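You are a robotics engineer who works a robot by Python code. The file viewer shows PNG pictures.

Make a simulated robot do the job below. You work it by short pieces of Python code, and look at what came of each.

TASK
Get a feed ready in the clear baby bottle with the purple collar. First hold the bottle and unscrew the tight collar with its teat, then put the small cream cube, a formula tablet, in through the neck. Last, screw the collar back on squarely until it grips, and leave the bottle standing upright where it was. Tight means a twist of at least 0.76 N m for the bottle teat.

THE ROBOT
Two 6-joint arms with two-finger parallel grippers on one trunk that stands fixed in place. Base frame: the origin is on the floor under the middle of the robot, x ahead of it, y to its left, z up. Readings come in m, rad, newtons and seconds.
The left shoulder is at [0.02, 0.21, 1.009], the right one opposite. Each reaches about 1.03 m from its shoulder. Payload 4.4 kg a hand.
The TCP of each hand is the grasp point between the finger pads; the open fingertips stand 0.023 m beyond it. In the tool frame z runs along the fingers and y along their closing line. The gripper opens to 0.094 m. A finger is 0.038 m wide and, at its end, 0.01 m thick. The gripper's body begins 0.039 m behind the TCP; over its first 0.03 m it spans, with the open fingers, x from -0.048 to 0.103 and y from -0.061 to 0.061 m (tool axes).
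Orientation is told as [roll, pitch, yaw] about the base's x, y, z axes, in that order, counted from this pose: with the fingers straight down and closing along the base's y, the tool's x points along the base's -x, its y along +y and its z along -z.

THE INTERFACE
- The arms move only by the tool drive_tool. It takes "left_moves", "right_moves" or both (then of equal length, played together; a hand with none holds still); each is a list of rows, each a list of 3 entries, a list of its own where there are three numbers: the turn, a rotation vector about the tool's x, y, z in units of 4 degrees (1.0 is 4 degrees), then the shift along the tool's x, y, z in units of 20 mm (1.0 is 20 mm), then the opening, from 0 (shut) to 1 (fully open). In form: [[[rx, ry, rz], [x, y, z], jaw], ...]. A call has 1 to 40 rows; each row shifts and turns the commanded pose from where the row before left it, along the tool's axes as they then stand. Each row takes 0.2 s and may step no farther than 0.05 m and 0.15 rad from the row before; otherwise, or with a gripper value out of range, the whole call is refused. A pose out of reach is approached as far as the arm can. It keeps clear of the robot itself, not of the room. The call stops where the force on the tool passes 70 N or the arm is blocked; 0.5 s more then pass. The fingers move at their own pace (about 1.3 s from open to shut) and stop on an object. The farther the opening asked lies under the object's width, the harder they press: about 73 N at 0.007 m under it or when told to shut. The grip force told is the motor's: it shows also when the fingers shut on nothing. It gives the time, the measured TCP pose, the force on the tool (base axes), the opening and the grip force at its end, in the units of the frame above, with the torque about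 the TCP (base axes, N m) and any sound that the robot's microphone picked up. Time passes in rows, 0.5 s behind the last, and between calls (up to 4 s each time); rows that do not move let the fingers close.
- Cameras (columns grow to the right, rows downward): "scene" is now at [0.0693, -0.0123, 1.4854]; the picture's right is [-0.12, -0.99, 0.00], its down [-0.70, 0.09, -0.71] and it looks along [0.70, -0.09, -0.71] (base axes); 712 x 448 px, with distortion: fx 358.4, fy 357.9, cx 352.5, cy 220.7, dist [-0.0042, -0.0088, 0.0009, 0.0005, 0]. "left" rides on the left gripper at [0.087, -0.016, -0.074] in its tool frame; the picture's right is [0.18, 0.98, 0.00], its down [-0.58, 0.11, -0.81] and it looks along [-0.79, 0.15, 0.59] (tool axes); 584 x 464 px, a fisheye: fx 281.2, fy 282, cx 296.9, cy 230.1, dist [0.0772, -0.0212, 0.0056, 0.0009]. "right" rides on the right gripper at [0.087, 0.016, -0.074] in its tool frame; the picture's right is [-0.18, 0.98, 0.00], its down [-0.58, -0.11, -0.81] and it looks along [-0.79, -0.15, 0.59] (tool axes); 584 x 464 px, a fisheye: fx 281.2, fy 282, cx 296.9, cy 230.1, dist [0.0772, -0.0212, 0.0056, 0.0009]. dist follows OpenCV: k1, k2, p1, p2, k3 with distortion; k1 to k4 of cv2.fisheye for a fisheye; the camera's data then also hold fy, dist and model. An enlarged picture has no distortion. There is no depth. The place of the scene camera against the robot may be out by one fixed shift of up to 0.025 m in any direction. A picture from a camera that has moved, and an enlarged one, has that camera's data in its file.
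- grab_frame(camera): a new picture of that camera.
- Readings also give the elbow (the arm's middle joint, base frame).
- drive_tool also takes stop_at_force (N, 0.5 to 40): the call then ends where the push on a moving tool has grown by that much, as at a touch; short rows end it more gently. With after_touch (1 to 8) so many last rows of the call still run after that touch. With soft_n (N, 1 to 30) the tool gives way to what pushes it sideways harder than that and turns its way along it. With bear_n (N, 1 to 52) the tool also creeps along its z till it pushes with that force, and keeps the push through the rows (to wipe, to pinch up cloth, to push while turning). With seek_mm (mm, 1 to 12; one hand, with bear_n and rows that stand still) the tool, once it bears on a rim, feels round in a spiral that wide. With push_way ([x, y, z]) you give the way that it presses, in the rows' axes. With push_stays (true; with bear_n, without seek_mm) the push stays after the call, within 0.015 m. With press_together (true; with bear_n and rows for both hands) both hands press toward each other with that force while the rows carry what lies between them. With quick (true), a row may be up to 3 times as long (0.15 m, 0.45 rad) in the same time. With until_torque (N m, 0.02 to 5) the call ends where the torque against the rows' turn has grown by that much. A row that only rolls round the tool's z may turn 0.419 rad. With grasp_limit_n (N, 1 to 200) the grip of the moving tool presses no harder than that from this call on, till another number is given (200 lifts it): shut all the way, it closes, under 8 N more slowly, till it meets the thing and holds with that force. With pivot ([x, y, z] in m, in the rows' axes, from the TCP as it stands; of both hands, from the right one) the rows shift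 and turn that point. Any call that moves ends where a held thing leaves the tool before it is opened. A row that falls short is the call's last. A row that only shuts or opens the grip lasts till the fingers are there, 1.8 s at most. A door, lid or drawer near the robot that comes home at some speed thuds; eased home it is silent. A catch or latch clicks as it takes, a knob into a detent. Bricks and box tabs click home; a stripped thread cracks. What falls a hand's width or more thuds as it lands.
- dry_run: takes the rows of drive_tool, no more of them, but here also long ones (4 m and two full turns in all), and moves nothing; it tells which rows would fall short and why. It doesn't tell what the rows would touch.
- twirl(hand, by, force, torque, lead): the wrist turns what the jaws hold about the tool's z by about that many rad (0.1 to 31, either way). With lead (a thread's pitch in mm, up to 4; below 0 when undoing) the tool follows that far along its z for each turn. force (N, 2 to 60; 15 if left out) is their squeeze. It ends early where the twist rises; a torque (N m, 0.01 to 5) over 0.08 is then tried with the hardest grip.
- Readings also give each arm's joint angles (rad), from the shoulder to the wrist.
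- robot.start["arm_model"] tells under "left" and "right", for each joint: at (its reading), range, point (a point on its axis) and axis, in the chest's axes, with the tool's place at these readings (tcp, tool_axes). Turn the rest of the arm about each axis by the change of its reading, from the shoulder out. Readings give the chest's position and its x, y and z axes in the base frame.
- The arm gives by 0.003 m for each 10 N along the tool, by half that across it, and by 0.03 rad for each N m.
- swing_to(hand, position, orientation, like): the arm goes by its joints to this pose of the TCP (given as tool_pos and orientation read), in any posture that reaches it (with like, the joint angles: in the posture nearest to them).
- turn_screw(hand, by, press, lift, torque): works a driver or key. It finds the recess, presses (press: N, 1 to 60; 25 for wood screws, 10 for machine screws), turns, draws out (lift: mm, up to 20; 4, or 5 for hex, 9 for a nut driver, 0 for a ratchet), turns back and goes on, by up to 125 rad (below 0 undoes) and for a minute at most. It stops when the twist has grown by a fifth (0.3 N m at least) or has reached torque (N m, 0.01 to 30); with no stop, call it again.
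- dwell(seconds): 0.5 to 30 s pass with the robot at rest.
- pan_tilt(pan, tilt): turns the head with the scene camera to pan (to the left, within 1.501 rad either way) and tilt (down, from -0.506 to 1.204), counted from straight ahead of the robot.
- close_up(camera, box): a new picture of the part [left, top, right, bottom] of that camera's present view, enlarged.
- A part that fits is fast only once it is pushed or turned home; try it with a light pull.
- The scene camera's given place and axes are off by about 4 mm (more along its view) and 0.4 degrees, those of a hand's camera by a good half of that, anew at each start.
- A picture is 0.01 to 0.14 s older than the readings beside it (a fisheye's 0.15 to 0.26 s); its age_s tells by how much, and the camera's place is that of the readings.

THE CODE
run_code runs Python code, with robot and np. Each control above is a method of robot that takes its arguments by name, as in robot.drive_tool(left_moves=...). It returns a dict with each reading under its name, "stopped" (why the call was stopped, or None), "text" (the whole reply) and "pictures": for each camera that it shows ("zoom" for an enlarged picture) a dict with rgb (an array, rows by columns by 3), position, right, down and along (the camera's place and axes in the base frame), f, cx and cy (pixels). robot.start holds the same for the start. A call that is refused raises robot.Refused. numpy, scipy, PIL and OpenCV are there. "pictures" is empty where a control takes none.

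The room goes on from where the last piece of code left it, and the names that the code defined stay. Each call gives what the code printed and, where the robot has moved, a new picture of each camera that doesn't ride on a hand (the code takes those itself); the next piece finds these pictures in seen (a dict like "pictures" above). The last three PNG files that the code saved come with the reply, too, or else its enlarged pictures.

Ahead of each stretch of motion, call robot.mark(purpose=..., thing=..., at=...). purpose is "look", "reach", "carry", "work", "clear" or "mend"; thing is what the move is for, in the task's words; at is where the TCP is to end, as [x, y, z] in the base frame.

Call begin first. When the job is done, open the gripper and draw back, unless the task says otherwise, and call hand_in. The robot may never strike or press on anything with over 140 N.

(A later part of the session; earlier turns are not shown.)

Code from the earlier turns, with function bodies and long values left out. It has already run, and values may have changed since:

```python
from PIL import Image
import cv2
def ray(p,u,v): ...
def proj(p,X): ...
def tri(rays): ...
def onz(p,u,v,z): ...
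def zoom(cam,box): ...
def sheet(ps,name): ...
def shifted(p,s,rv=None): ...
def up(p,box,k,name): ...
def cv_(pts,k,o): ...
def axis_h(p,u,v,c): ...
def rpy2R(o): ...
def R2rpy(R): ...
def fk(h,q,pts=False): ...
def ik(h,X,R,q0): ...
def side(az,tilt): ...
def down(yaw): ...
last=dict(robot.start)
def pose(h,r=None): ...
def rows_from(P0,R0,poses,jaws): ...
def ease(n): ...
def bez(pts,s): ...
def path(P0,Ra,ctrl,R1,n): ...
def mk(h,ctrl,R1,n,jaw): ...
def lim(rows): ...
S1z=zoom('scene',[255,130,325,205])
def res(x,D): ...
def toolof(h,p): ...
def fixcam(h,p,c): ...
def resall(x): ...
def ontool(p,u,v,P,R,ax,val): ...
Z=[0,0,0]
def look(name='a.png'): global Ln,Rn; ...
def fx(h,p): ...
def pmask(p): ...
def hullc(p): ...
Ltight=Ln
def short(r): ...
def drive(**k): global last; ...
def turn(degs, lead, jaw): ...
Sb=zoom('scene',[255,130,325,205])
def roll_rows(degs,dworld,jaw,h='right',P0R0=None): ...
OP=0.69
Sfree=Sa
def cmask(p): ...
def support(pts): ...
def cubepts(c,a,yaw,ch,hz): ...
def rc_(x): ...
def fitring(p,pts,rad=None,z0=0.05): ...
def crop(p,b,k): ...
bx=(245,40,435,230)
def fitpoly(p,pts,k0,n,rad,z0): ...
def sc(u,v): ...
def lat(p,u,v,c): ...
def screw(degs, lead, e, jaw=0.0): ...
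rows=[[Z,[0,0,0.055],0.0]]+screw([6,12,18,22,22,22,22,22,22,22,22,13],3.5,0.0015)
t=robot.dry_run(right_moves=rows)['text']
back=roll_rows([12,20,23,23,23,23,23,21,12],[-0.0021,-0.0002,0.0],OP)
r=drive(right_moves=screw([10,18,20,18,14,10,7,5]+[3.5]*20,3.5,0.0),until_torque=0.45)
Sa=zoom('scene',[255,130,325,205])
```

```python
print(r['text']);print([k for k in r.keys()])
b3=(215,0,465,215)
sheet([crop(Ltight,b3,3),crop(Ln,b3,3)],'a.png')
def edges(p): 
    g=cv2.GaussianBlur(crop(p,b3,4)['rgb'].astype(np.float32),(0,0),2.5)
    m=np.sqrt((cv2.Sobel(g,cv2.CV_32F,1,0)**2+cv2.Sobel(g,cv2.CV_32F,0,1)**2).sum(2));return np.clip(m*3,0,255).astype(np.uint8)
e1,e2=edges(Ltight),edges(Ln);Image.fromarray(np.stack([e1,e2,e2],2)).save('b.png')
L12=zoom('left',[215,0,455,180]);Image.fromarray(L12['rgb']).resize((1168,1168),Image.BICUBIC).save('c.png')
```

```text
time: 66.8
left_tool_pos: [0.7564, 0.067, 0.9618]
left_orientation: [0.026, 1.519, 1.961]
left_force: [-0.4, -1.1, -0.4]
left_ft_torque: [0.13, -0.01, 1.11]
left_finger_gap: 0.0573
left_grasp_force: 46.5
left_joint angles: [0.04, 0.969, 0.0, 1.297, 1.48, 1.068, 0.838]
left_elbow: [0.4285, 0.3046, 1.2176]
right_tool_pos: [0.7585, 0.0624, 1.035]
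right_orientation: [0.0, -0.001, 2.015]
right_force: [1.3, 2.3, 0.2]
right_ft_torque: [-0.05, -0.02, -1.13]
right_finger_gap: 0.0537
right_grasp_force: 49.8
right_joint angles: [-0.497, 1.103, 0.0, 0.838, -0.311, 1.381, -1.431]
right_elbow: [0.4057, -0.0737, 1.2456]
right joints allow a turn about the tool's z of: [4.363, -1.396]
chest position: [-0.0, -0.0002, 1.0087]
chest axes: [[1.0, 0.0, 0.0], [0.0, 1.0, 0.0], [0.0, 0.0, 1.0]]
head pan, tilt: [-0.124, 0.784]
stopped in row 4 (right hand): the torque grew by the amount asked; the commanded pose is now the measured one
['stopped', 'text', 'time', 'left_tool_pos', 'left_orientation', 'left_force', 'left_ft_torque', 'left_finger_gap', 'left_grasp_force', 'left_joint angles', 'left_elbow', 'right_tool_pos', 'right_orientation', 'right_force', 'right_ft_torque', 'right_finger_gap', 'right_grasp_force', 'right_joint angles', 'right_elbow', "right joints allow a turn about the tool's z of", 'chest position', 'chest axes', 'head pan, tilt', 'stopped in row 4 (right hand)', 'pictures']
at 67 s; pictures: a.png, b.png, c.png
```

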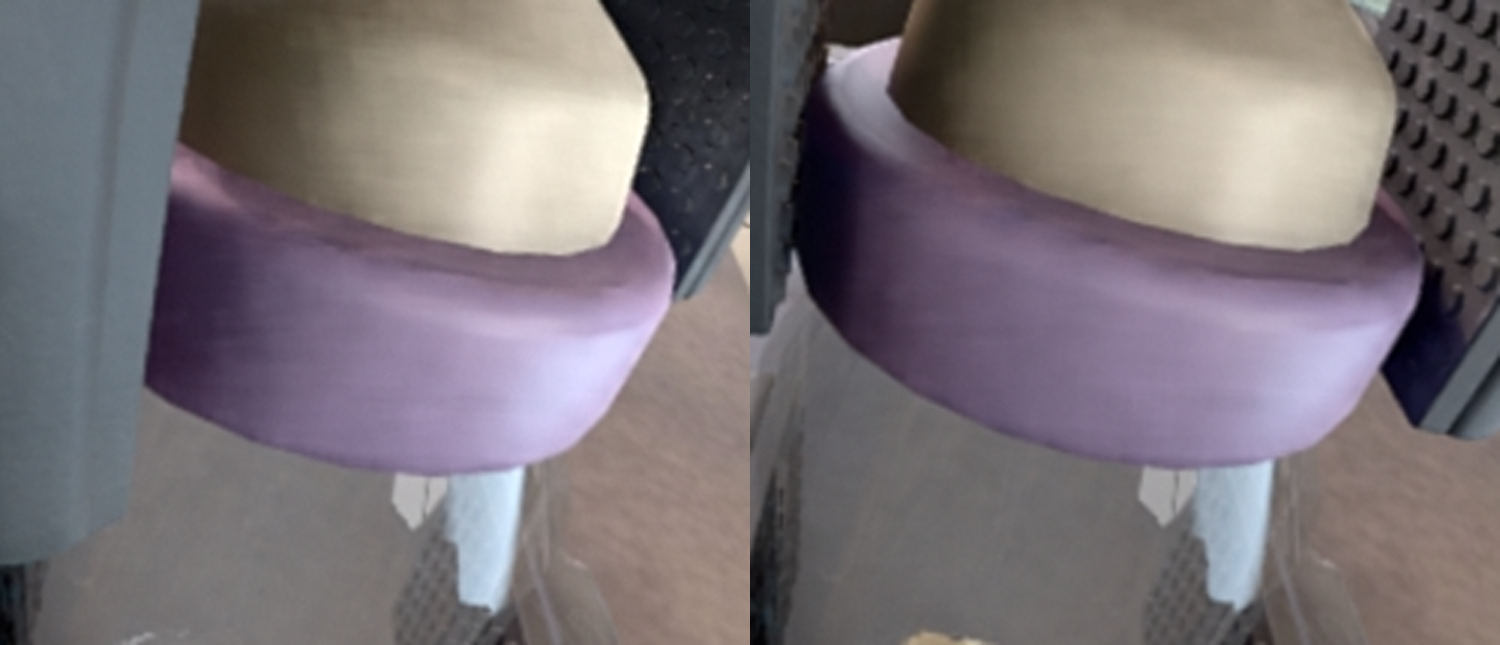

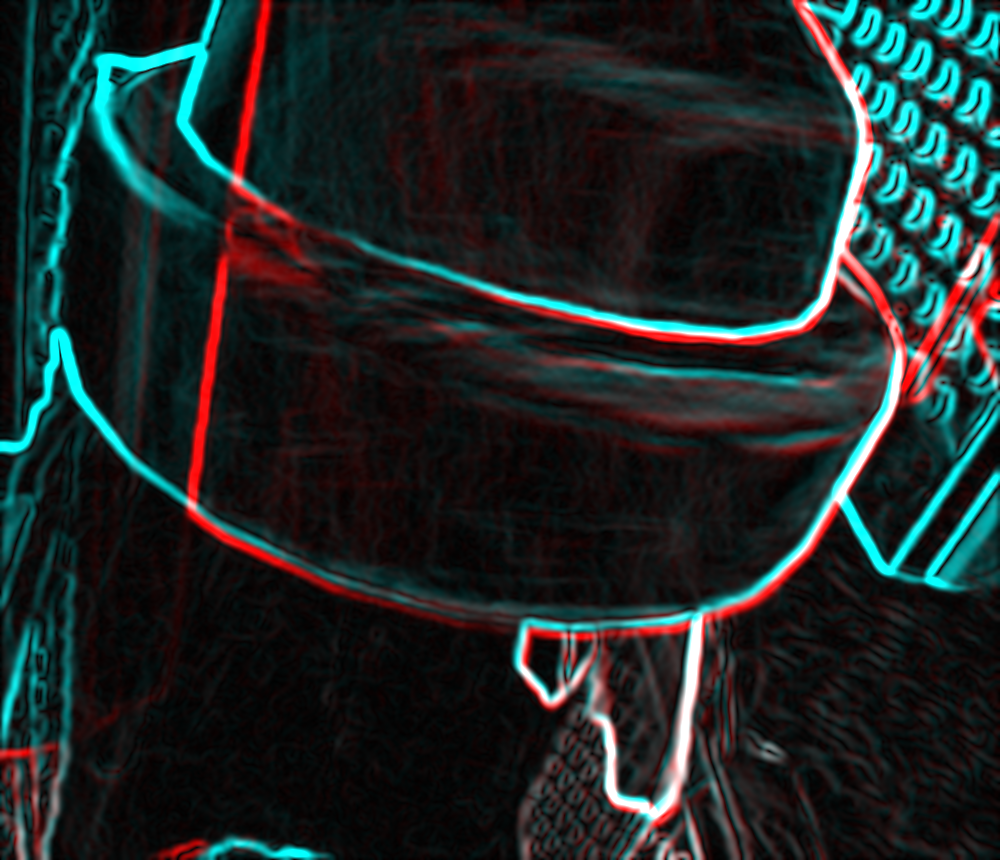

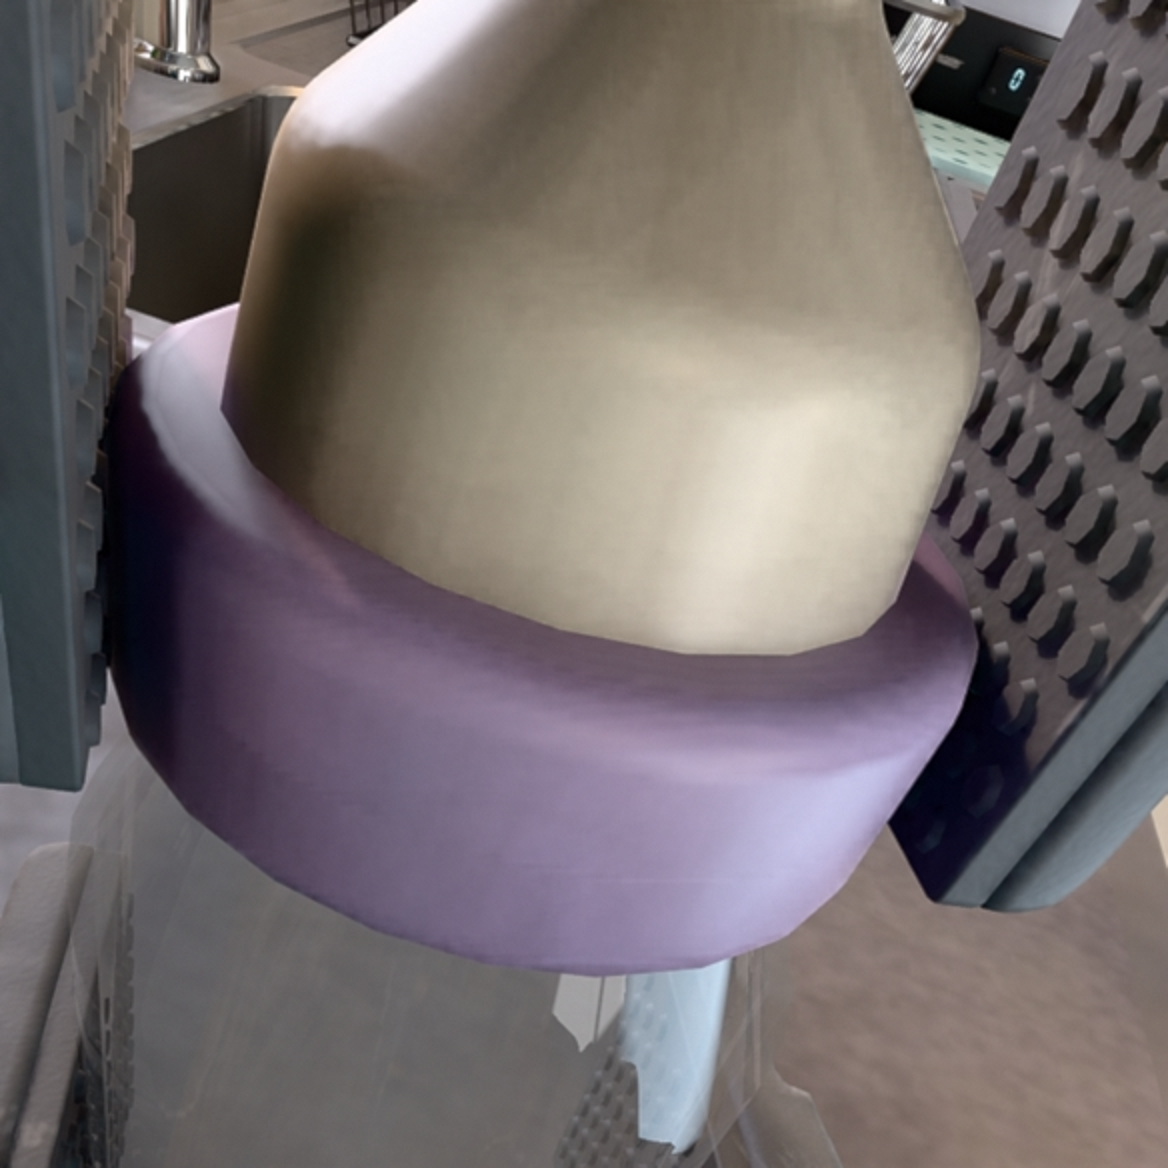

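```python
T0=last['right_ft_torque'][2]
r=drive(right_moves=screw([1,1,0.8,0.5],3.5,0.0),until_torque=2.1)
T1=(last['right_ft_torque'][2]-last['left_ft_torque'][2])/2;k=(T1-T0)/3.3;print('twist',T1,'per degree',k)
```

```text
left [0.7561, 0.0669, 0.9618] [-0.1   0.17 -0.62] F [0.5, 0.8, 1.2] T [-0.02, 0.08, 0.23] gap 0.0573 47.4
right [0.7583, 0.0624, 1.035] [ 2.000e-01 -1.000e-01  1.141e+02] F [-0.4, -0.3, -0.3] T [-0.01, 0.0, -0.25] gap 0.0537 50.7
q7 -1.407 stopped None ['time: 67.6', "right joints allow a turn about the tool's z of: [4.363, -1.571]"]
twist -0.24 per degree 0.26969696969696966
at 68 s; pictures: scene
```

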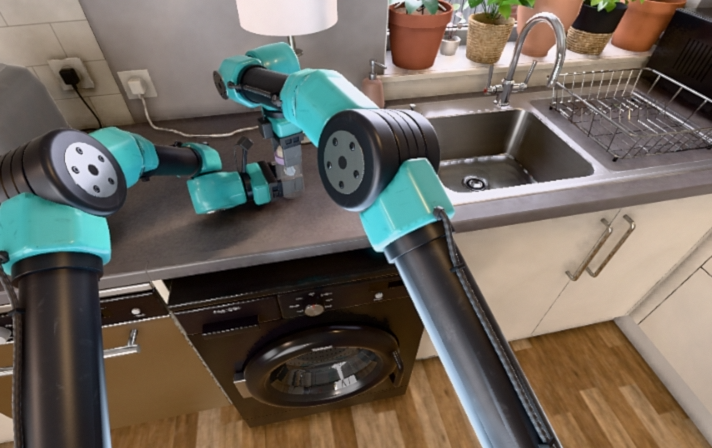

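```python
r=drive(right_moves=screw([1.2,1.2,1.0,0.7,0.5],3.5,0.0),until_torque=1.5)
print('twist',(last['right_ft_torque'][2]-last['left_ft_torque'][2])/2)
L13=zoom('left',[215,0,455,180]);sheet([L12,L13],'a.png')
```

```text
left [0.7567, 0.0672, 0.9607] [-0.22  0.17 -2.91] F [2.3, 0.7, 0.7] T [-0.04, 0.02, -1.03] gap 0.0573 47.6
right [0.7567, 0.0626, 1.0356] [ 1.000e-01 -2.000e-01  1.117e+02] F [-1.5, 0.1, 3.2] T [-0.03, -0.01, 1.09] gap 0.0537 49.8
q7 -1.363 stopped None ['time: 68.9', "right joints allow a turn about the tool's z of: [4.189, -1.571]"]
twist 1.06
at 69 s; pictures: scene, a.png
```

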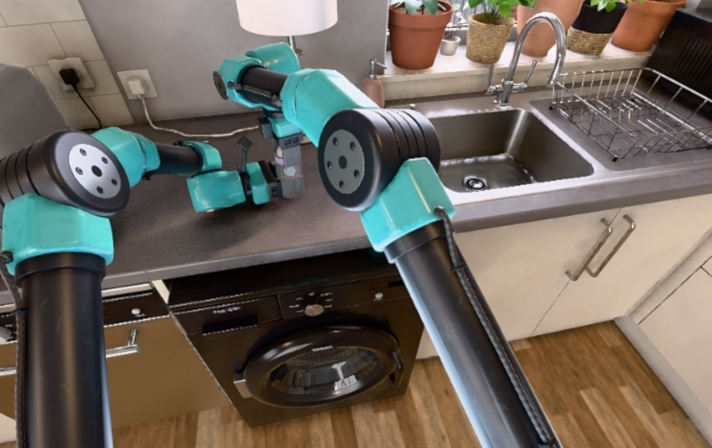

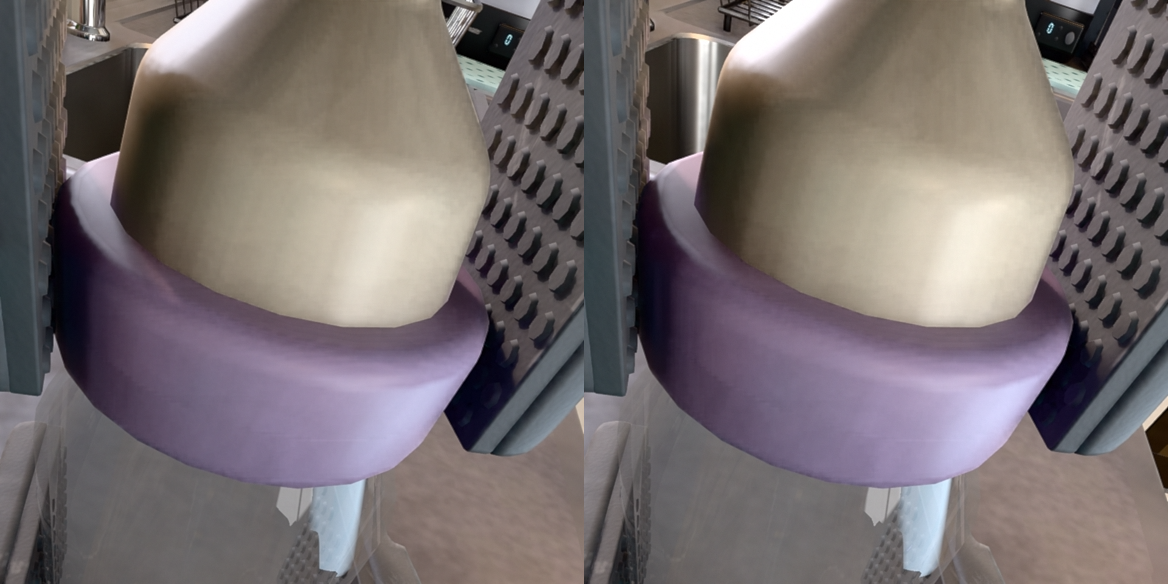

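```python
robot.mark(purpose='clear',thing='baby bottle',at=[0.69,-0.07,1.18])
P,R=pose('right');endR=np.array([0.69,-0.07,1.18])
psR=path(P,R,[P+[0,0,0.09],P+[0,0,0.135],endR],R,12)
rm=[[[0,0,-3.5/4],Z,0.0],[Z,Z,0.82]]+rows_from(P,R,psR,0.82)
P,R=pose('left');endL=P-0.11*R[:,2]+[0,0,0.05]
psL=path(P,R,[P-0.07*R[:,2],endL],R,8)
lm=[[Z,Z,0.0]]*2+[[Z,Z,1.0]]*4+rows_from(P,R,psL,1.0)
print(np.round([p for p,_ in psR],3),lim(rm),lim(lm))
t=robot.dry_run(left_moves=lm,right_moves=rm)['text'];print(t)
if 'every row' in t:
    r=drive(left_moves=lm,right_moves=rm)
    look();Sa=zoom('scene',[255,130,325,205]);sheet([S1z,Sa],'b.png')
```

```text
[[ 0.757  0.063  1.047]
 [ 0.757  0.062  1.063]
 [ 0.756  0.062  1.082]
 [ 0.755  0.06   1.102]
 [ 0.753  0.055  1.121]
 [ 0.748  0.046  1.138]
 [ 0.742  0.033  1.152]
 [ 0.732  0.014  1.163]
 [ 0.721 -0.008  1.171]
 [ 0.709 -0.032  1.176]
 [ 0.698 -0.054  1.179]
 [ 0.69  -0.07   1.18 ]] (np.float64(0.061086523819801536), np.float64(0.027189962456963507)) (np.float64(0.0), np.float64(0.0202571224471425))
every row is in reach
left [0.7203, 0.1692, 1.0171] [-0.03  0.15 -1.02] F [0.2, 0.4, 0.3] T [0.01, -0.03, 0.01] gap 0.0941 0.0
right [0.6947, -0.0731, 1.1784] [  0.2   0.  113.2] F [0.1, 0.2, -0.2] T [-0.04, -0.01, -0.03] gap 0.0776 0.0
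q7 -1.466 stopped None ['time: 72.4', "left joints allow a turn about the tool's z of: [3.84, -2.094]", "right joints allow a turn about the tool's z of: [4.363, -1.396]"]
at 72 s; pictures: scene, a.png, b.png
```

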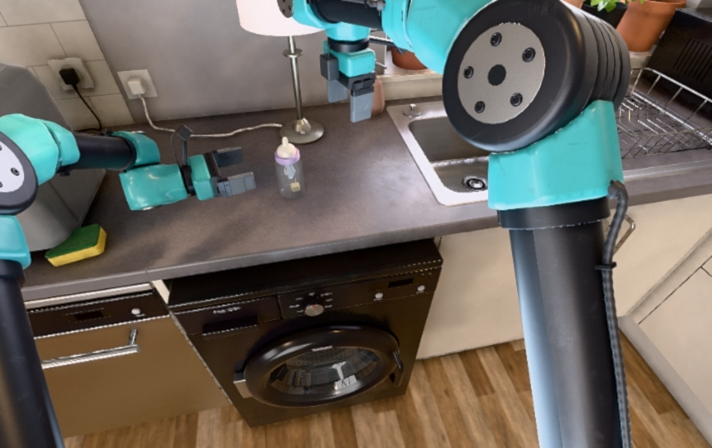

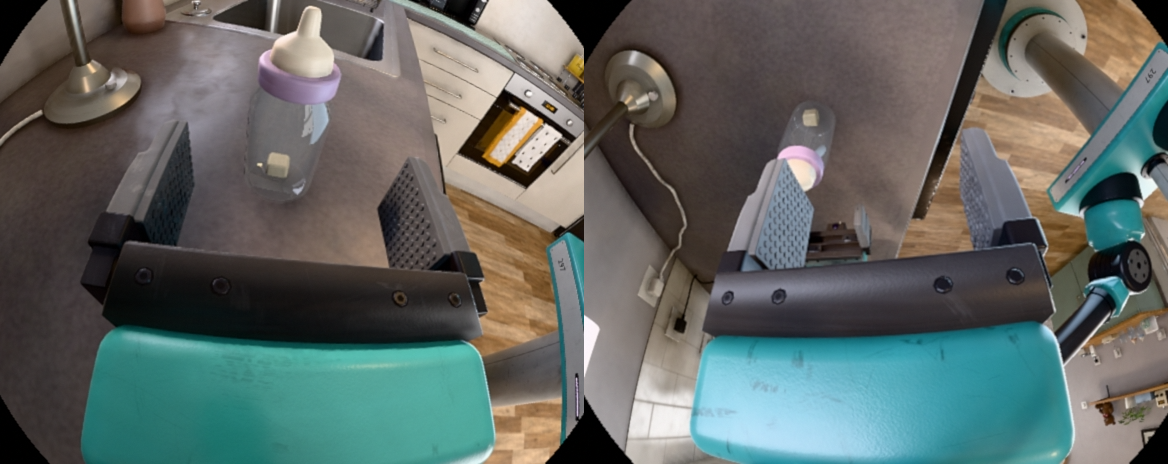

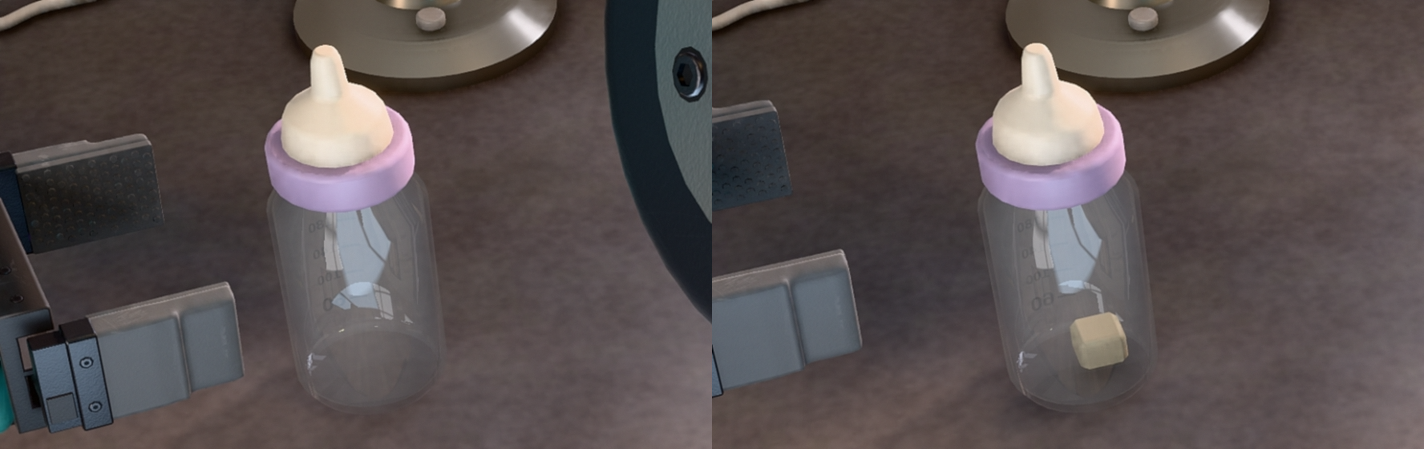

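Request:
hand_in()

```text
Handed in.
```

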